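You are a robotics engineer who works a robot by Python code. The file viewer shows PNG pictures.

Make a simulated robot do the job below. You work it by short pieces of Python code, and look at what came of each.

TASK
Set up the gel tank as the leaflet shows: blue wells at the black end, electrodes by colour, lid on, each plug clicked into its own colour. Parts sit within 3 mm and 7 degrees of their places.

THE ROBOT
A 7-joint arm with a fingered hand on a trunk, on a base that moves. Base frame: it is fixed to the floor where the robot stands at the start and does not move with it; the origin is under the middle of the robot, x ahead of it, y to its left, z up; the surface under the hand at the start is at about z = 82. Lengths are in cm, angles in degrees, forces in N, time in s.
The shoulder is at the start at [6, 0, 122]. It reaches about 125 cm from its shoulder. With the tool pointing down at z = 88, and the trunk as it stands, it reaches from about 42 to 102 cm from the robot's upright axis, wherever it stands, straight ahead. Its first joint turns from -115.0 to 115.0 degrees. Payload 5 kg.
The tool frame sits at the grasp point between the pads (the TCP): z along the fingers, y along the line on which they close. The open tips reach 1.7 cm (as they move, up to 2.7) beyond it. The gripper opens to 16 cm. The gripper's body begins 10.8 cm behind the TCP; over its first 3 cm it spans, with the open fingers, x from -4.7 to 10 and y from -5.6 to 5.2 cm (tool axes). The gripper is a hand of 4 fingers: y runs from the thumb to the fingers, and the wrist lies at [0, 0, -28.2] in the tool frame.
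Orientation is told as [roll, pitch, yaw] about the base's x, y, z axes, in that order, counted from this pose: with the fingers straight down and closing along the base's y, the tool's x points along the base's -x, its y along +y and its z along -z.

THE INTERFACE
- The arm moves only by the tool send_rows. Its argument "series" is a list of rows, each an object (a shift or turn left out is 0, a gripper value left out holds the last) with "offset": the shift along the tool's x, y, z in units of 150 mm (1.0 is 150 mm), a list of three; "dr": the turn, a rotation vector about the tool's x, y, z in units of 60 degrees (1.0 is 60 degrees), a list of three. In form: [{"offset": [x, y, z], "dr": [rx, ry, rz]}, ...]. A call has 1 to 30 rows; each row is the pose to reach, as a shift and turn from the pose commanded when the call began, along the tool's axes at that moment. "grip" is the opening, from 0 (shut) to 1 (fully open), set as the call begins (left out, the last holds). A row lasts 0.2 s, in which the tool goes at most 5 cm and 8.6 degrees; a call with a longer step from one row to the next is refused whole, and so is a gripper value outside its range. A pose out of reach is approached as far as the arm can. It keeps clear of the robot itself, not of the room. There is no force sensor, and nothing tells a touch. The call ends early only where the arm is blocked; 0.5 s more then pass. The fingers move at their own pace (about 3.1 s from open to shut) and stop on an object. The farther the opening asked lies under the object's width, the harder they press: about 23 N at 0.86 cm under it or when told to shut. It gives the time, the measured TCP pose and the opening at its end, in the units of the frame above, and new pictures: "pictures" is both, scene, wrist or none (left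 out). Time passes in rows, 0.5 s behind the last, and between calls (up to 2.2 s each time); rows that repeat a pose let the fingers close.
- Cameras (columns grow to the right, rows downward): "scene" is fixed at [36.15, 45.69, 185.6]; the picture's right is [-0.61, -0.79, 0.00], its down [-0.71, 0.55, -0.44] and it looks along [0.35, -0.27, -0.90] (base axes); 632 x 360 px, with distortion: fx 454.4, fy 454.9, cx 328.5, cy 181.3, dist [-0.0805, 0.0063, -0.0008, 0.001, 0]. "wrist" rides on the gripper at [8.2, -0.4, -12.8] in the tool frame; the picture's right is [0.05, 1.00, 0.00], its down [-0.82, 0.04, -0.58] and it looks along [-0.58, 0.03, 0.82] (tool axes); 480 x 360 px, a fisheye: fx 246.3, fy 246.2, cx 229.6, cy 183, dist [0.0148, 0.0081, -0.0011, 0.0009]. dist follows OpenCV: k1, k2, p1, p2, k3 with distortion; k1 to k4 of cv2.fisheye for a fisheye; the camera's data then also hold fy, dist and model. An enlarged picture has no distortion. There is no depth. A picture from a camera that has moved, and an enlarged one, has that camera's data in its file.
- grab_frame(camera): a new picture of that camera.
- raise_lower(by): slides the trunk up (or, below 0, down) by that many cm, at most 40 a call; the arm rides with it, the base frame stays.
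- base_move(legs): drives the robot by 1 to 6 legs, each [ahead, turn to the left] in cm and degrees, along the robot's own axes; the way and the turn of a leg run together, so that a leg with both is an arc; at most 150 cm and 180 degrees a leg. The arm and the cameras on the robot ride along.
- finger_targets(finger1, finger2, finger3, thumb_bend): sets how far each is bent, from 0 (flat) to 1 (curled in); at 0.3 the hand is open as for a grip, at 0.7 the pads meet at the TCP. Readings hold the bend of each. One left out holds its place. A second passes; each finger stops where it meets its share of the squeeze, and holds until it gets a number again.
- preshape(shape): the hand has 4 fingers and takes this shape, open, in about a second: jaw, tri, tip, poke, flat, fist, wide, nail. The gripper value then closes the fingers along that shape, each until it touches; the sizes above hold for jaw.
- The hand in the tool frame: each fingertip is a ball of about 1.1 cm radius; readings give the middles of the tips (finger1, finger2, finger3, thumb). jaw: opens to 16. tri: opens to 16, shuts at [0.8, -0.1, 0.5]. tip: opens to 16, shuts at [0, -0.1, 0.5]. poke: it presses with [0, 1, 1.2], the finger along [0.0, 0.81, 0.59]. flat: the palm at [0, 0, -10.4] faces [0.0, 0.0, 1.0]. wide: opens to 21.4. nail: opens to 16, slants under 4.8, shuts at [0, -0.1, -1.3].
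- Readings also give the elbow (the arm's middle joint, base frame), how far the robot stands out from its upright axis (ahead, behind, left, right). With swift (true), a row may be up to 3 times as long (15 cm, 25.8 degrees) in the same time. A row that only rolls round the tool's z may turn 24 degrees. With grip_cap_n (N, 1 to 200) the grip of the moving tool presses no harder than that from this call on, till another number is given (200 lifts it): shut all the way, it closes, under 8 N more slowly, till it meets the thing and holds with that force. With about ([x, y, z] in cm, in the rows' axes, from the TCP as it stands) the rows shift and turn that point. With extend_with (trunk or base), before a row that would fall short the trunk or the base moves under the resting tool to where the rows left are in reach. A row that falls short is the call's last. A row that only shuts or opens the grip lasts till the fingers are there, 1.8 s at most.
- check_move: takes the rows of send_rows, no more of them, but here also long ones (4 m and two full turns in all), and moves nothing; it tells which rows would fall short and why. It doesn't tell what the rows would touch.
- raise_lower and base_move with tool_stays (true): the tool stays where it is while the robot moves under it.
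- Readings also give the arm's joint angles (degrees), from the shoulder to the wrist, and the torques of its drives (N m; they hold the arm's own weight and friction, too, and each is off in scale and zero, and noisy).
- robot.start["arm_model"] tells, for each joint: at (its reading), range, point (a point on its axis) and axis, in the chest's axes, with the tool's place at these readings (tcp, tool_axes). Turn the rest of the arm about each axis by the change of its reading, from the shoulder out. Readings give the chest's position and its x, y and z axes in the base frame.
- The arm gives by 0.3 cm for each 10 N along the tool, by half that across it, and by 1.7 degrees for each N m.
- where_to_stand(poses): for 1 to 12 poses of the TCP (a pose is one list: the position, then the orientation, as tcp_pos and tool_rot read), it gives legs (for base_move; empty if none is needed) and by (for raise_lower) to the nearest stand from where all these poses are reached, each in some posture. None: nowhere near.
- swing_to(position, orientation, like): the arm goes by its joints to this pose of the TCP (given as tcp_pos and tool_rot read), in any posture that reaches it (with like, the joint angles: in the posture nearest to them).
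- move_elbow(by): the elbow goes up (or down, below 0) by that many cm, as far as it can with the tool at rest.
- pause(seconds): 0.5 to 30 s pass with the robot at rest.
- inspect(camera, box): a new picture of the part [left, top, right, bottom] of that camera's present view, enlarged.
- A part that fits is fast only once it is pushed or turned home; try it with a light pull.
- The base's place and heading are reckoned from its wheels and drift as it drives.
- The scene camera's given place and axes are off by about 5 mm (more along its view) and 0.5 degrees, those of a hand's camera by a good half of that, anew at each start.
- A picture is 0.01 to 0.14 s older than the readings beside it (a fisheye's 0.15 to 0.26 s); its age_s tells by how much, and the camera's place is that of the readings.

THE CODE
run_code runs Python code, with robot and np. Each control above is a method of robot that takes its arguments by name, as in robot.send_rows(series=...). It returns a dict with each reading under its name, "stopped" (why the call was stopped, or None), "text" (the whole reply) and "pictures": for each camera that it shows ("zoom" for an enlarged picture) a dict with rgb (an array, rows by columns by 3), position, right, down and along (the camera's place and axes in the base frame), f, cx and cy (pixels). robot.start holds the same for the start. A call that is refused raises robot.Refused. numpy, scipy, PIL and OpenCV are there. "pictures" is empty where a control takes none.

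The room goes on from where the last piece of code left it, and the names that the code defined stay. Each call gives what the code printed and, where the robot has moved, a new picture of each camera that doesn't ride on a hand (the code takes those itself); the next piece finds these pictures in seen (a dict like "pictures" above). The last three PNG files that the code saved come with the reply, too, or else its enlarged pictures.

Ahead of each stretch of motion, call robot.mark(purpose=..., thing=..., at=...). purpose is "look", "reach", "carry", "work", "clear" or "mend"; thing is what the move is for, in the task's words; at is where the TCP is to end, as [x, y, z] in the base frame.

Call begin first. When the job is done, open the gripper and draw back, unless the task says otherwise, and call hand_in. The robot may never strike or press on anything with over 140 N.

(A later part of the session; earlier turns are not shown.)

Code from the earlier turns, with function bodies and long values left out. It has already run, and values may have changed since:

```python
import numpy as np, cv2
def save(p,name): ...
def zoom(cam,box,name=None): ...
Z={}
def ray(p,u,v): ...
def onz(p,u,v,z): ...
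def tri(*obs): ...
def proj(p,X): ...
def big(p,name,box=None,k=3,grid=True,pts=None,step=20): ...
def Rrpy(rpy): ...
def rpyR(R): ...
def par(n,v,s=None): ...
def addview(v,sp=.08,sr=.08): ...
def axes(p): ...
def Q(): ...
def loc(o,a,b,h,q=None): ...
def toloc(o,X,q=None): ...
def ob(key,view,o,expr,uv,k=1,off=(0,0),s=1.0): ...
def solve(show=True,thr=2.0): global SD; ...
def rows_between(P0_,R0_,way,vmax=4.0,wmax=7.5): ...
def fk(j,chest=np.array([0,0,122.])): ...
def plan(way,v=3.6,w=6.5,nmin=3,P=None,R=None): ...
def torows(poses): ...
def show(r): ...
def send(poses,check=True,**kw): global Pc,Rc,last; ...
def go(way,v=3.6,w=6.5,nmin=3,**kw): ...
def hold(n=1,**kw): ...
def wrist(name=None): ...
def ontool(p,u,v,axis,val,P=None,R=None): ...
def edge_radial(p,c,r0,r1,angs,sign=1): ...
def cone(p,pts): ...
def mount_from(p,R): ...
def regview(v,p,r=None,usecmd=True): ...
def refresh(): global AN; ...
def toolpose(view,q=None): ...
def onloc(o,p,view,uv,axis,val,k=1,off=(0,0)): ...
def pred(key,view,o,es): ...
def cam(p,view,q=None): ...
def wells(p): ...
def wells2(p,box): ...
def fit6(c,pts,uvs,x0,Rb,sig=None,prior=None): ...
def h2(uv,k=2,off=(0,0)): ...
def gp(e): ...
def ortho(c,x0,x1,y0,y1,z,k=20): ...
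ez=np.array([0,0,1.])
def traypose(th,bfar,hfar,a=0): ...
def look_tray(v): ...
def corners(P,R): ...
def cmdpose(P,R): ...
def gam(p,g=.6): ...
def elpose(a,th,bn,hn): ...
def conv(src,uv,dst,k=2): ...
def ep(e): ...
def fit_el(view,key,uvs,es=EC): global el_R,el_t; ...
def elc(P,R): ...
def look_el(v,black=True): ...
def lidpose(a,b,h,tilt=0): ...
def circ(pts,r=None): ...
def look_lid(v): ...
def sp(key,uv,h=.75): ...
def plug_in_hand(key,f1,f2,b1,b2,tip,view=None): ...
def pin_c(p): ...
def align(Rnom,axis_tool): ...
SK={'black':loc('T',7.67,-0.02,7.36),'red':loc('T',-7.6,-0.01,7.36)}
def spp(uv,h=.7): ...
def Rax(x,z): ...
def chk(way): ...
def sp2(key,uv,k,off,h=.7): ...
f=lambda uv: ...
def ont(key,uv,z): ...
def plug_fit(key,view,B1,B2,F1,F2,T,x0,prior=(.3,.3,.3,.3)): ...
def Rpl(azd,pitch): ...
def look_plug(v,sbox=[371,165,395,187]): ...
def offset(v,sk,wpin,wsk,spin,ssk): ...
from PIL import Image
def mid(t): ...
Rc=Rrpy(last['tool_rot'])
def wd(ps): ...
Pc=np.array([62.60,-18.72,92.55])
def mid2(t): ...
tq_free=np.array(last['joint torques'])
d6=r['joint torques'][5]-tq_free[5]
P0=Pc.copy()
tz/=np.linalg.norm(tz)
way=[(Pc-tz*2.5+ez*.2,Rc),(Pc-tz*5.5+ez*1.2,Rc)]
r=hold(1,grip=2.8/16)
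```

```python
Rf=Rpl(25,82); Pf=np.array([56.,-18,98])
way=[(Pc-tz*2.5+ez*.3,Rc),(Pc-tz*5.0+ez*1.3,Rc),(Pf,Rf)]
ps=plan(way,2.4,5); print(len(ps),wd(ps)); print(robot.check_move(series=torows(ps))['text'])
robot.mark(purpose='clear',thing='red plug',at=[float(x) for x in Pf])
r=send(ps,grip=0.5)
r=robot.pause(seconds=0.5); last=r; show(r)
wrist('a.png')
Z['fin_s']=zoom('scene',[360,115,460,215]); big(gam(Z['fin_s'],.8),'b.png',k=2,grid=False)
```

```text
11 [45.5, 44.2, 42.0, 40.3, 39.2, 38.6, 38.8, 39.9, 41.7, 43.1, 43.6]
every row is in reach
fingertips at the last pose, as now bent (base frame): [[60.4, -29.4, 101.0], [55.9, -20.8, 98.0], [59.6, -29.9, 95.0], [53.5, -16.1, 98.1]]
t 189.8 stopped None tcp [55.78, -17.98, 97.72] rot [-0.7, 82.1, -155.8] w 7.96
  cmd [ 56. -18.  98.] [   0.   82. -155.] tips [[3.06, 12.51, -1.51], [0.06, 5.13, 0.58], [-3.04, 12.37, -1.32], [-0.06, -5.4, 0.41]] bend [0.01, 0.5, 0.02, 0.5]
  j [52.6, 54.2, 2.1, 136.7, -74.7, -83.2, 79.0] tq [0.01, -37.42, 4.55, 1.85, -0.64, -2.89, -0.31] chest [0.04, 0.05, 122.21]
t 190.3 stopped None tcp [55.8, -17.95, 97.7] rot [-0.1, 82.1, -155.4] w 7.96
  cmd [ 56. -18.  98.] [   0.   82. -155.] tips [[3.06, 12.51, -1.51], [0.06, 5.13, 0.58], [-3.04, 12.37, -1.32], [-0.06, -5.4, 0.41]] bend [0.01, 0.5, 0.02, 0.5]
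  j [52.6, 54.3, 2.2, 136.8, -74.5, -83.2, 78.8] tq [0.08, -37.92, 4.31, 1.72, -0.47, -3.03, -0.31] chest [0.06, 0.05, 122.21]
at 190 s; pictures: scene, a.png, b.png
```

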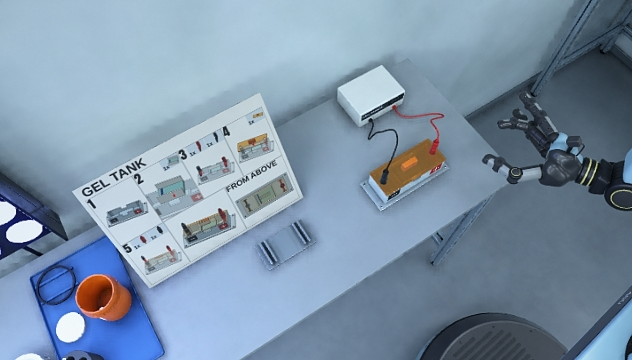

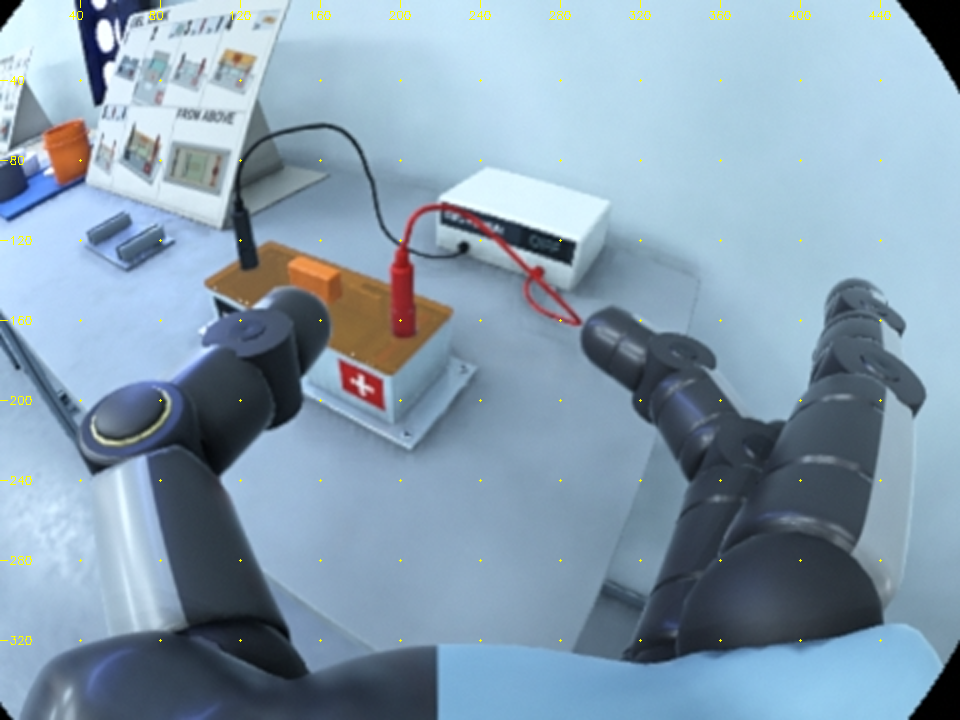

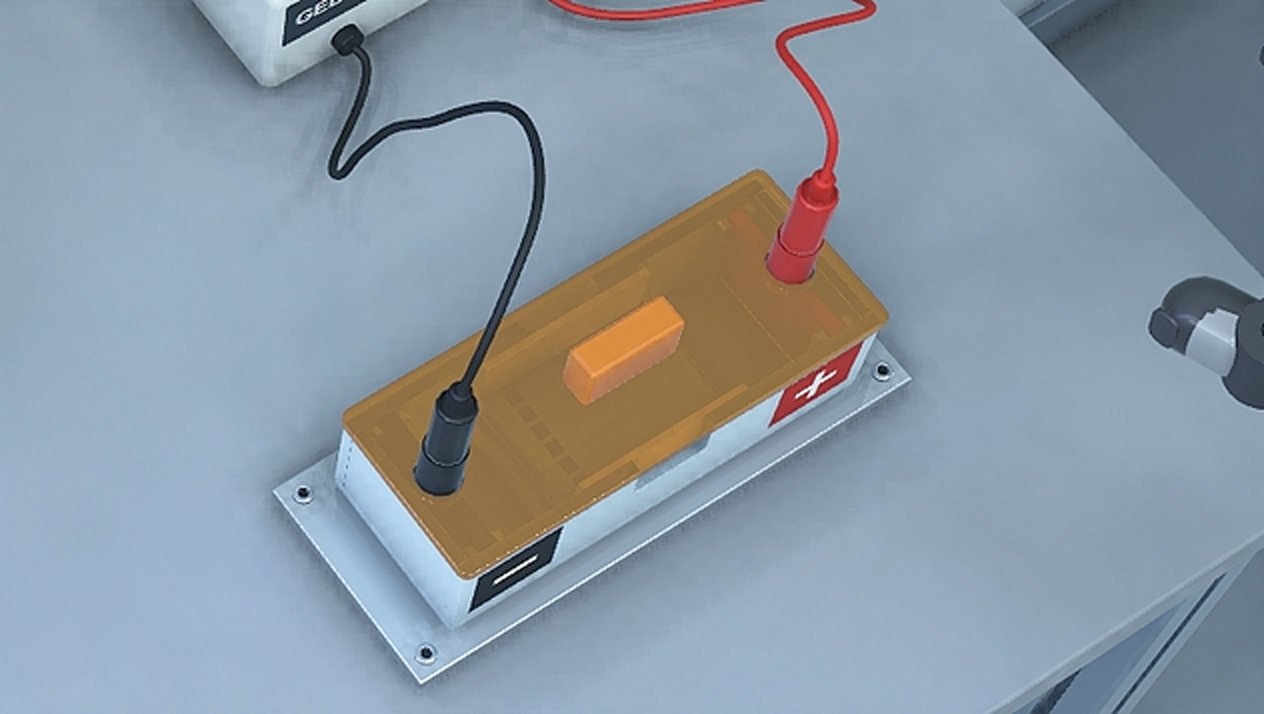

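```python
Z['f1']=zoom('wrist',[165,115,235,205]); regview('f1',Z['f1'],usecmd=False)
Z['f2']=zoom('wrist',[98,95,148,150]); Z['f3']=zoom('scene',[421,139,445,161])
def ring(c,r,n=16): return np.array([c+r*np.array([np.cos(t),np.sin(t),0]) for t in np.linspace(0,2*np.pi,n,endpoint=False)])
edge=np.array([loc('T',a,b,5.57) for a in np.linspace(-8.6,8.6,19) for b in (-3.66,3.66)]+[loc('T',a,b,5.57) for b in np.linspace(-3,3,7) for a in (-9.17,9.17)])
pts=np.vstack([edge,ring(SK['red'],.8),ring(SK['black'],.8)])
big(gam(Z['f1'],.7),'a.png',k=2,grid=False,pts=proj(cam(Z['f1'],'f1'),pts))
big(gam(Z['f2'],.55),'b.png',k=2,grid=False)
big(gam(Z['f3'],.7),'c.png',k=2)
```

```text
at 190 s; pictures: a.png, b.png, c.png
```

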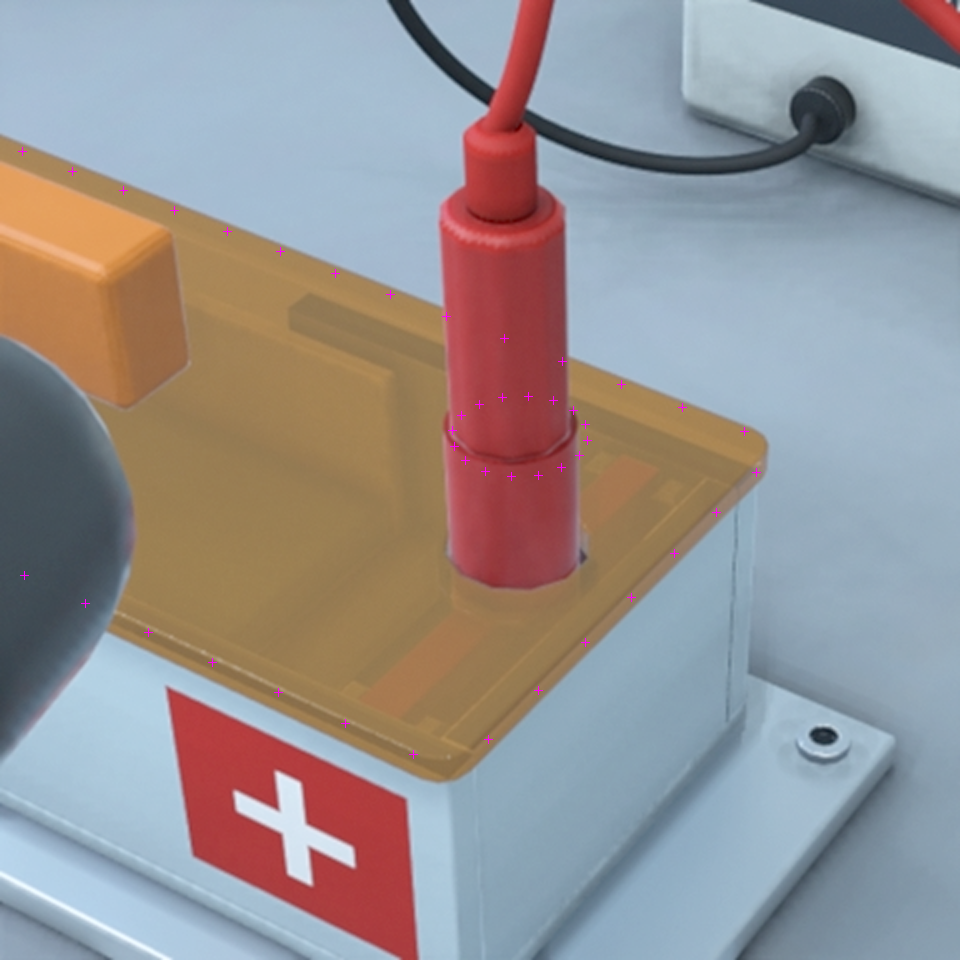

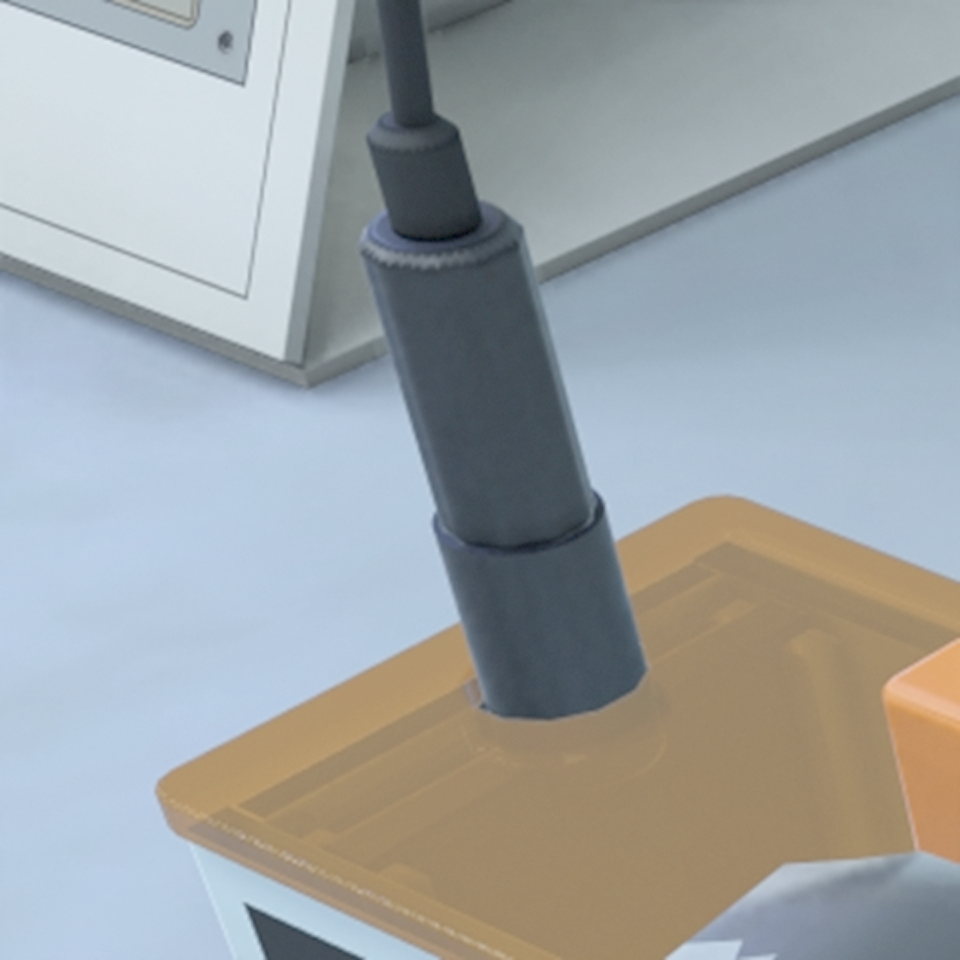

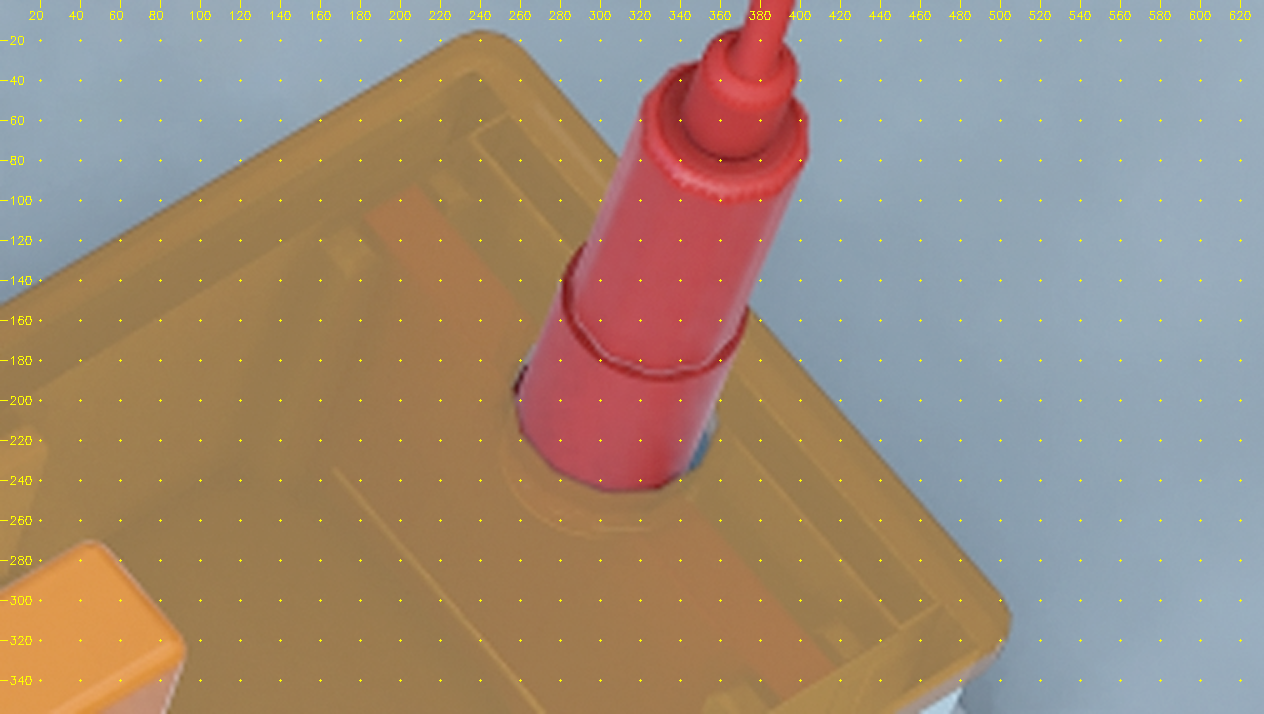

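```python
Z['f4']=zoom('scene',[130,150,310,270]); big(gam(Z['f4'],1.0),'a.png',k=2,grid=False)
now=robot.grab_frame(camera='scene')['pictures']['scene']['rgb'].astype(np.uint8)
st=robot.start['pictures']['scene']['rgb'].astype(np.uint8)
Image.fromarray(np.vstack([st,now])).resize((948,1080),Image.LANCZOS).save('b.png')
Z['f5']=zoom('scene',[365,150,420,205]); big(gam(Z['f5'],.8),'c.png',k=2,grid=False)
```

```text
at 190 s; pictures: a.png, b.png, c.png
```

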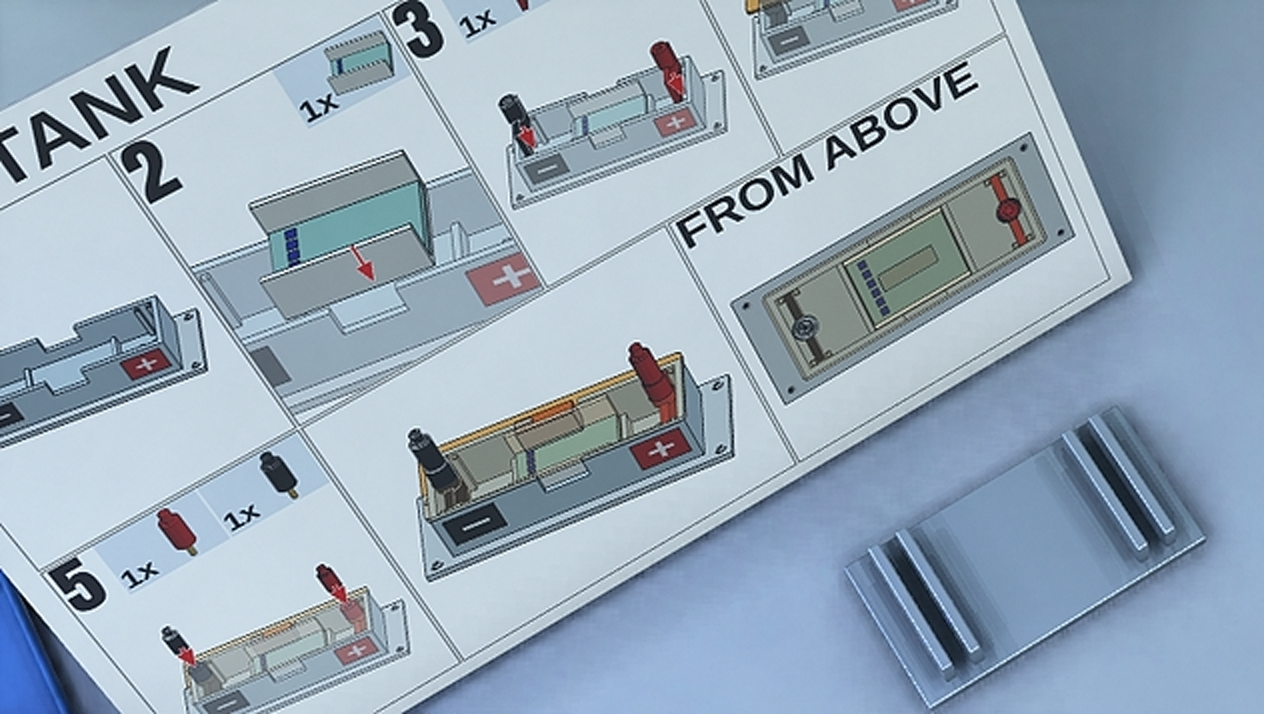

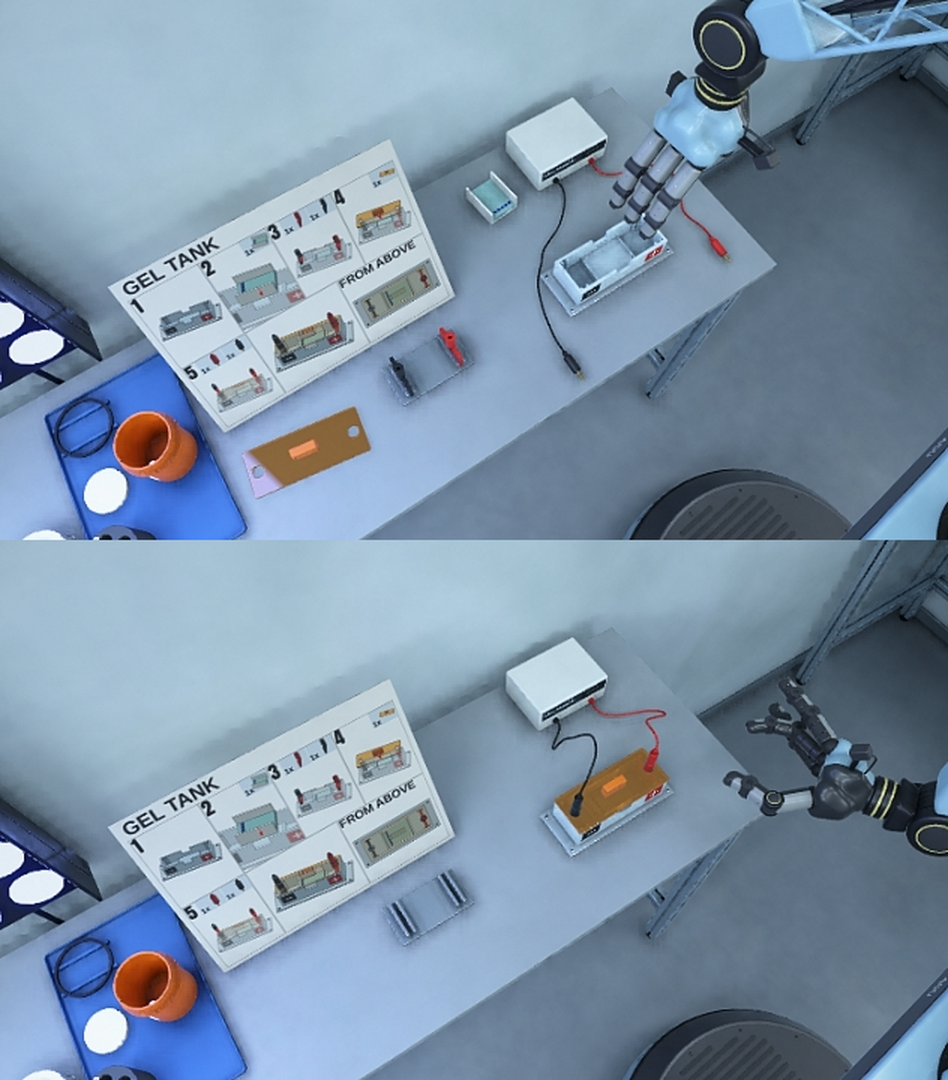

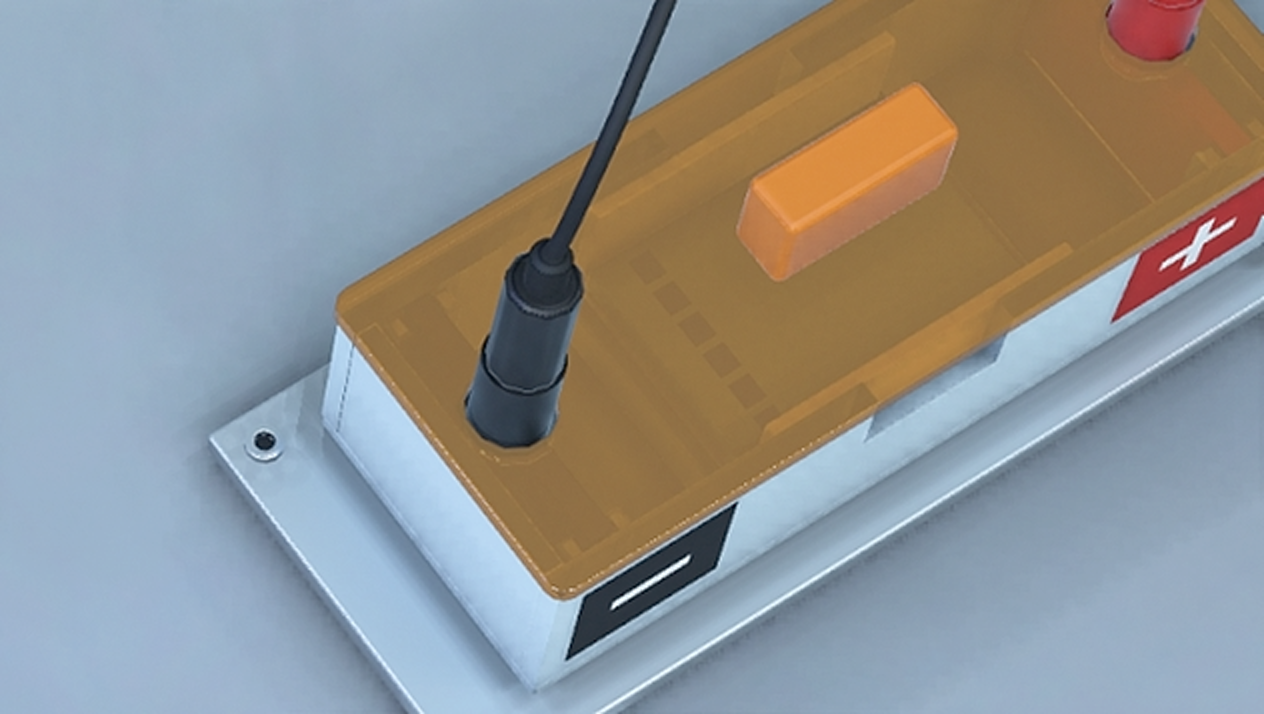

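Request:
hand_in()

```text
Handed in.
```

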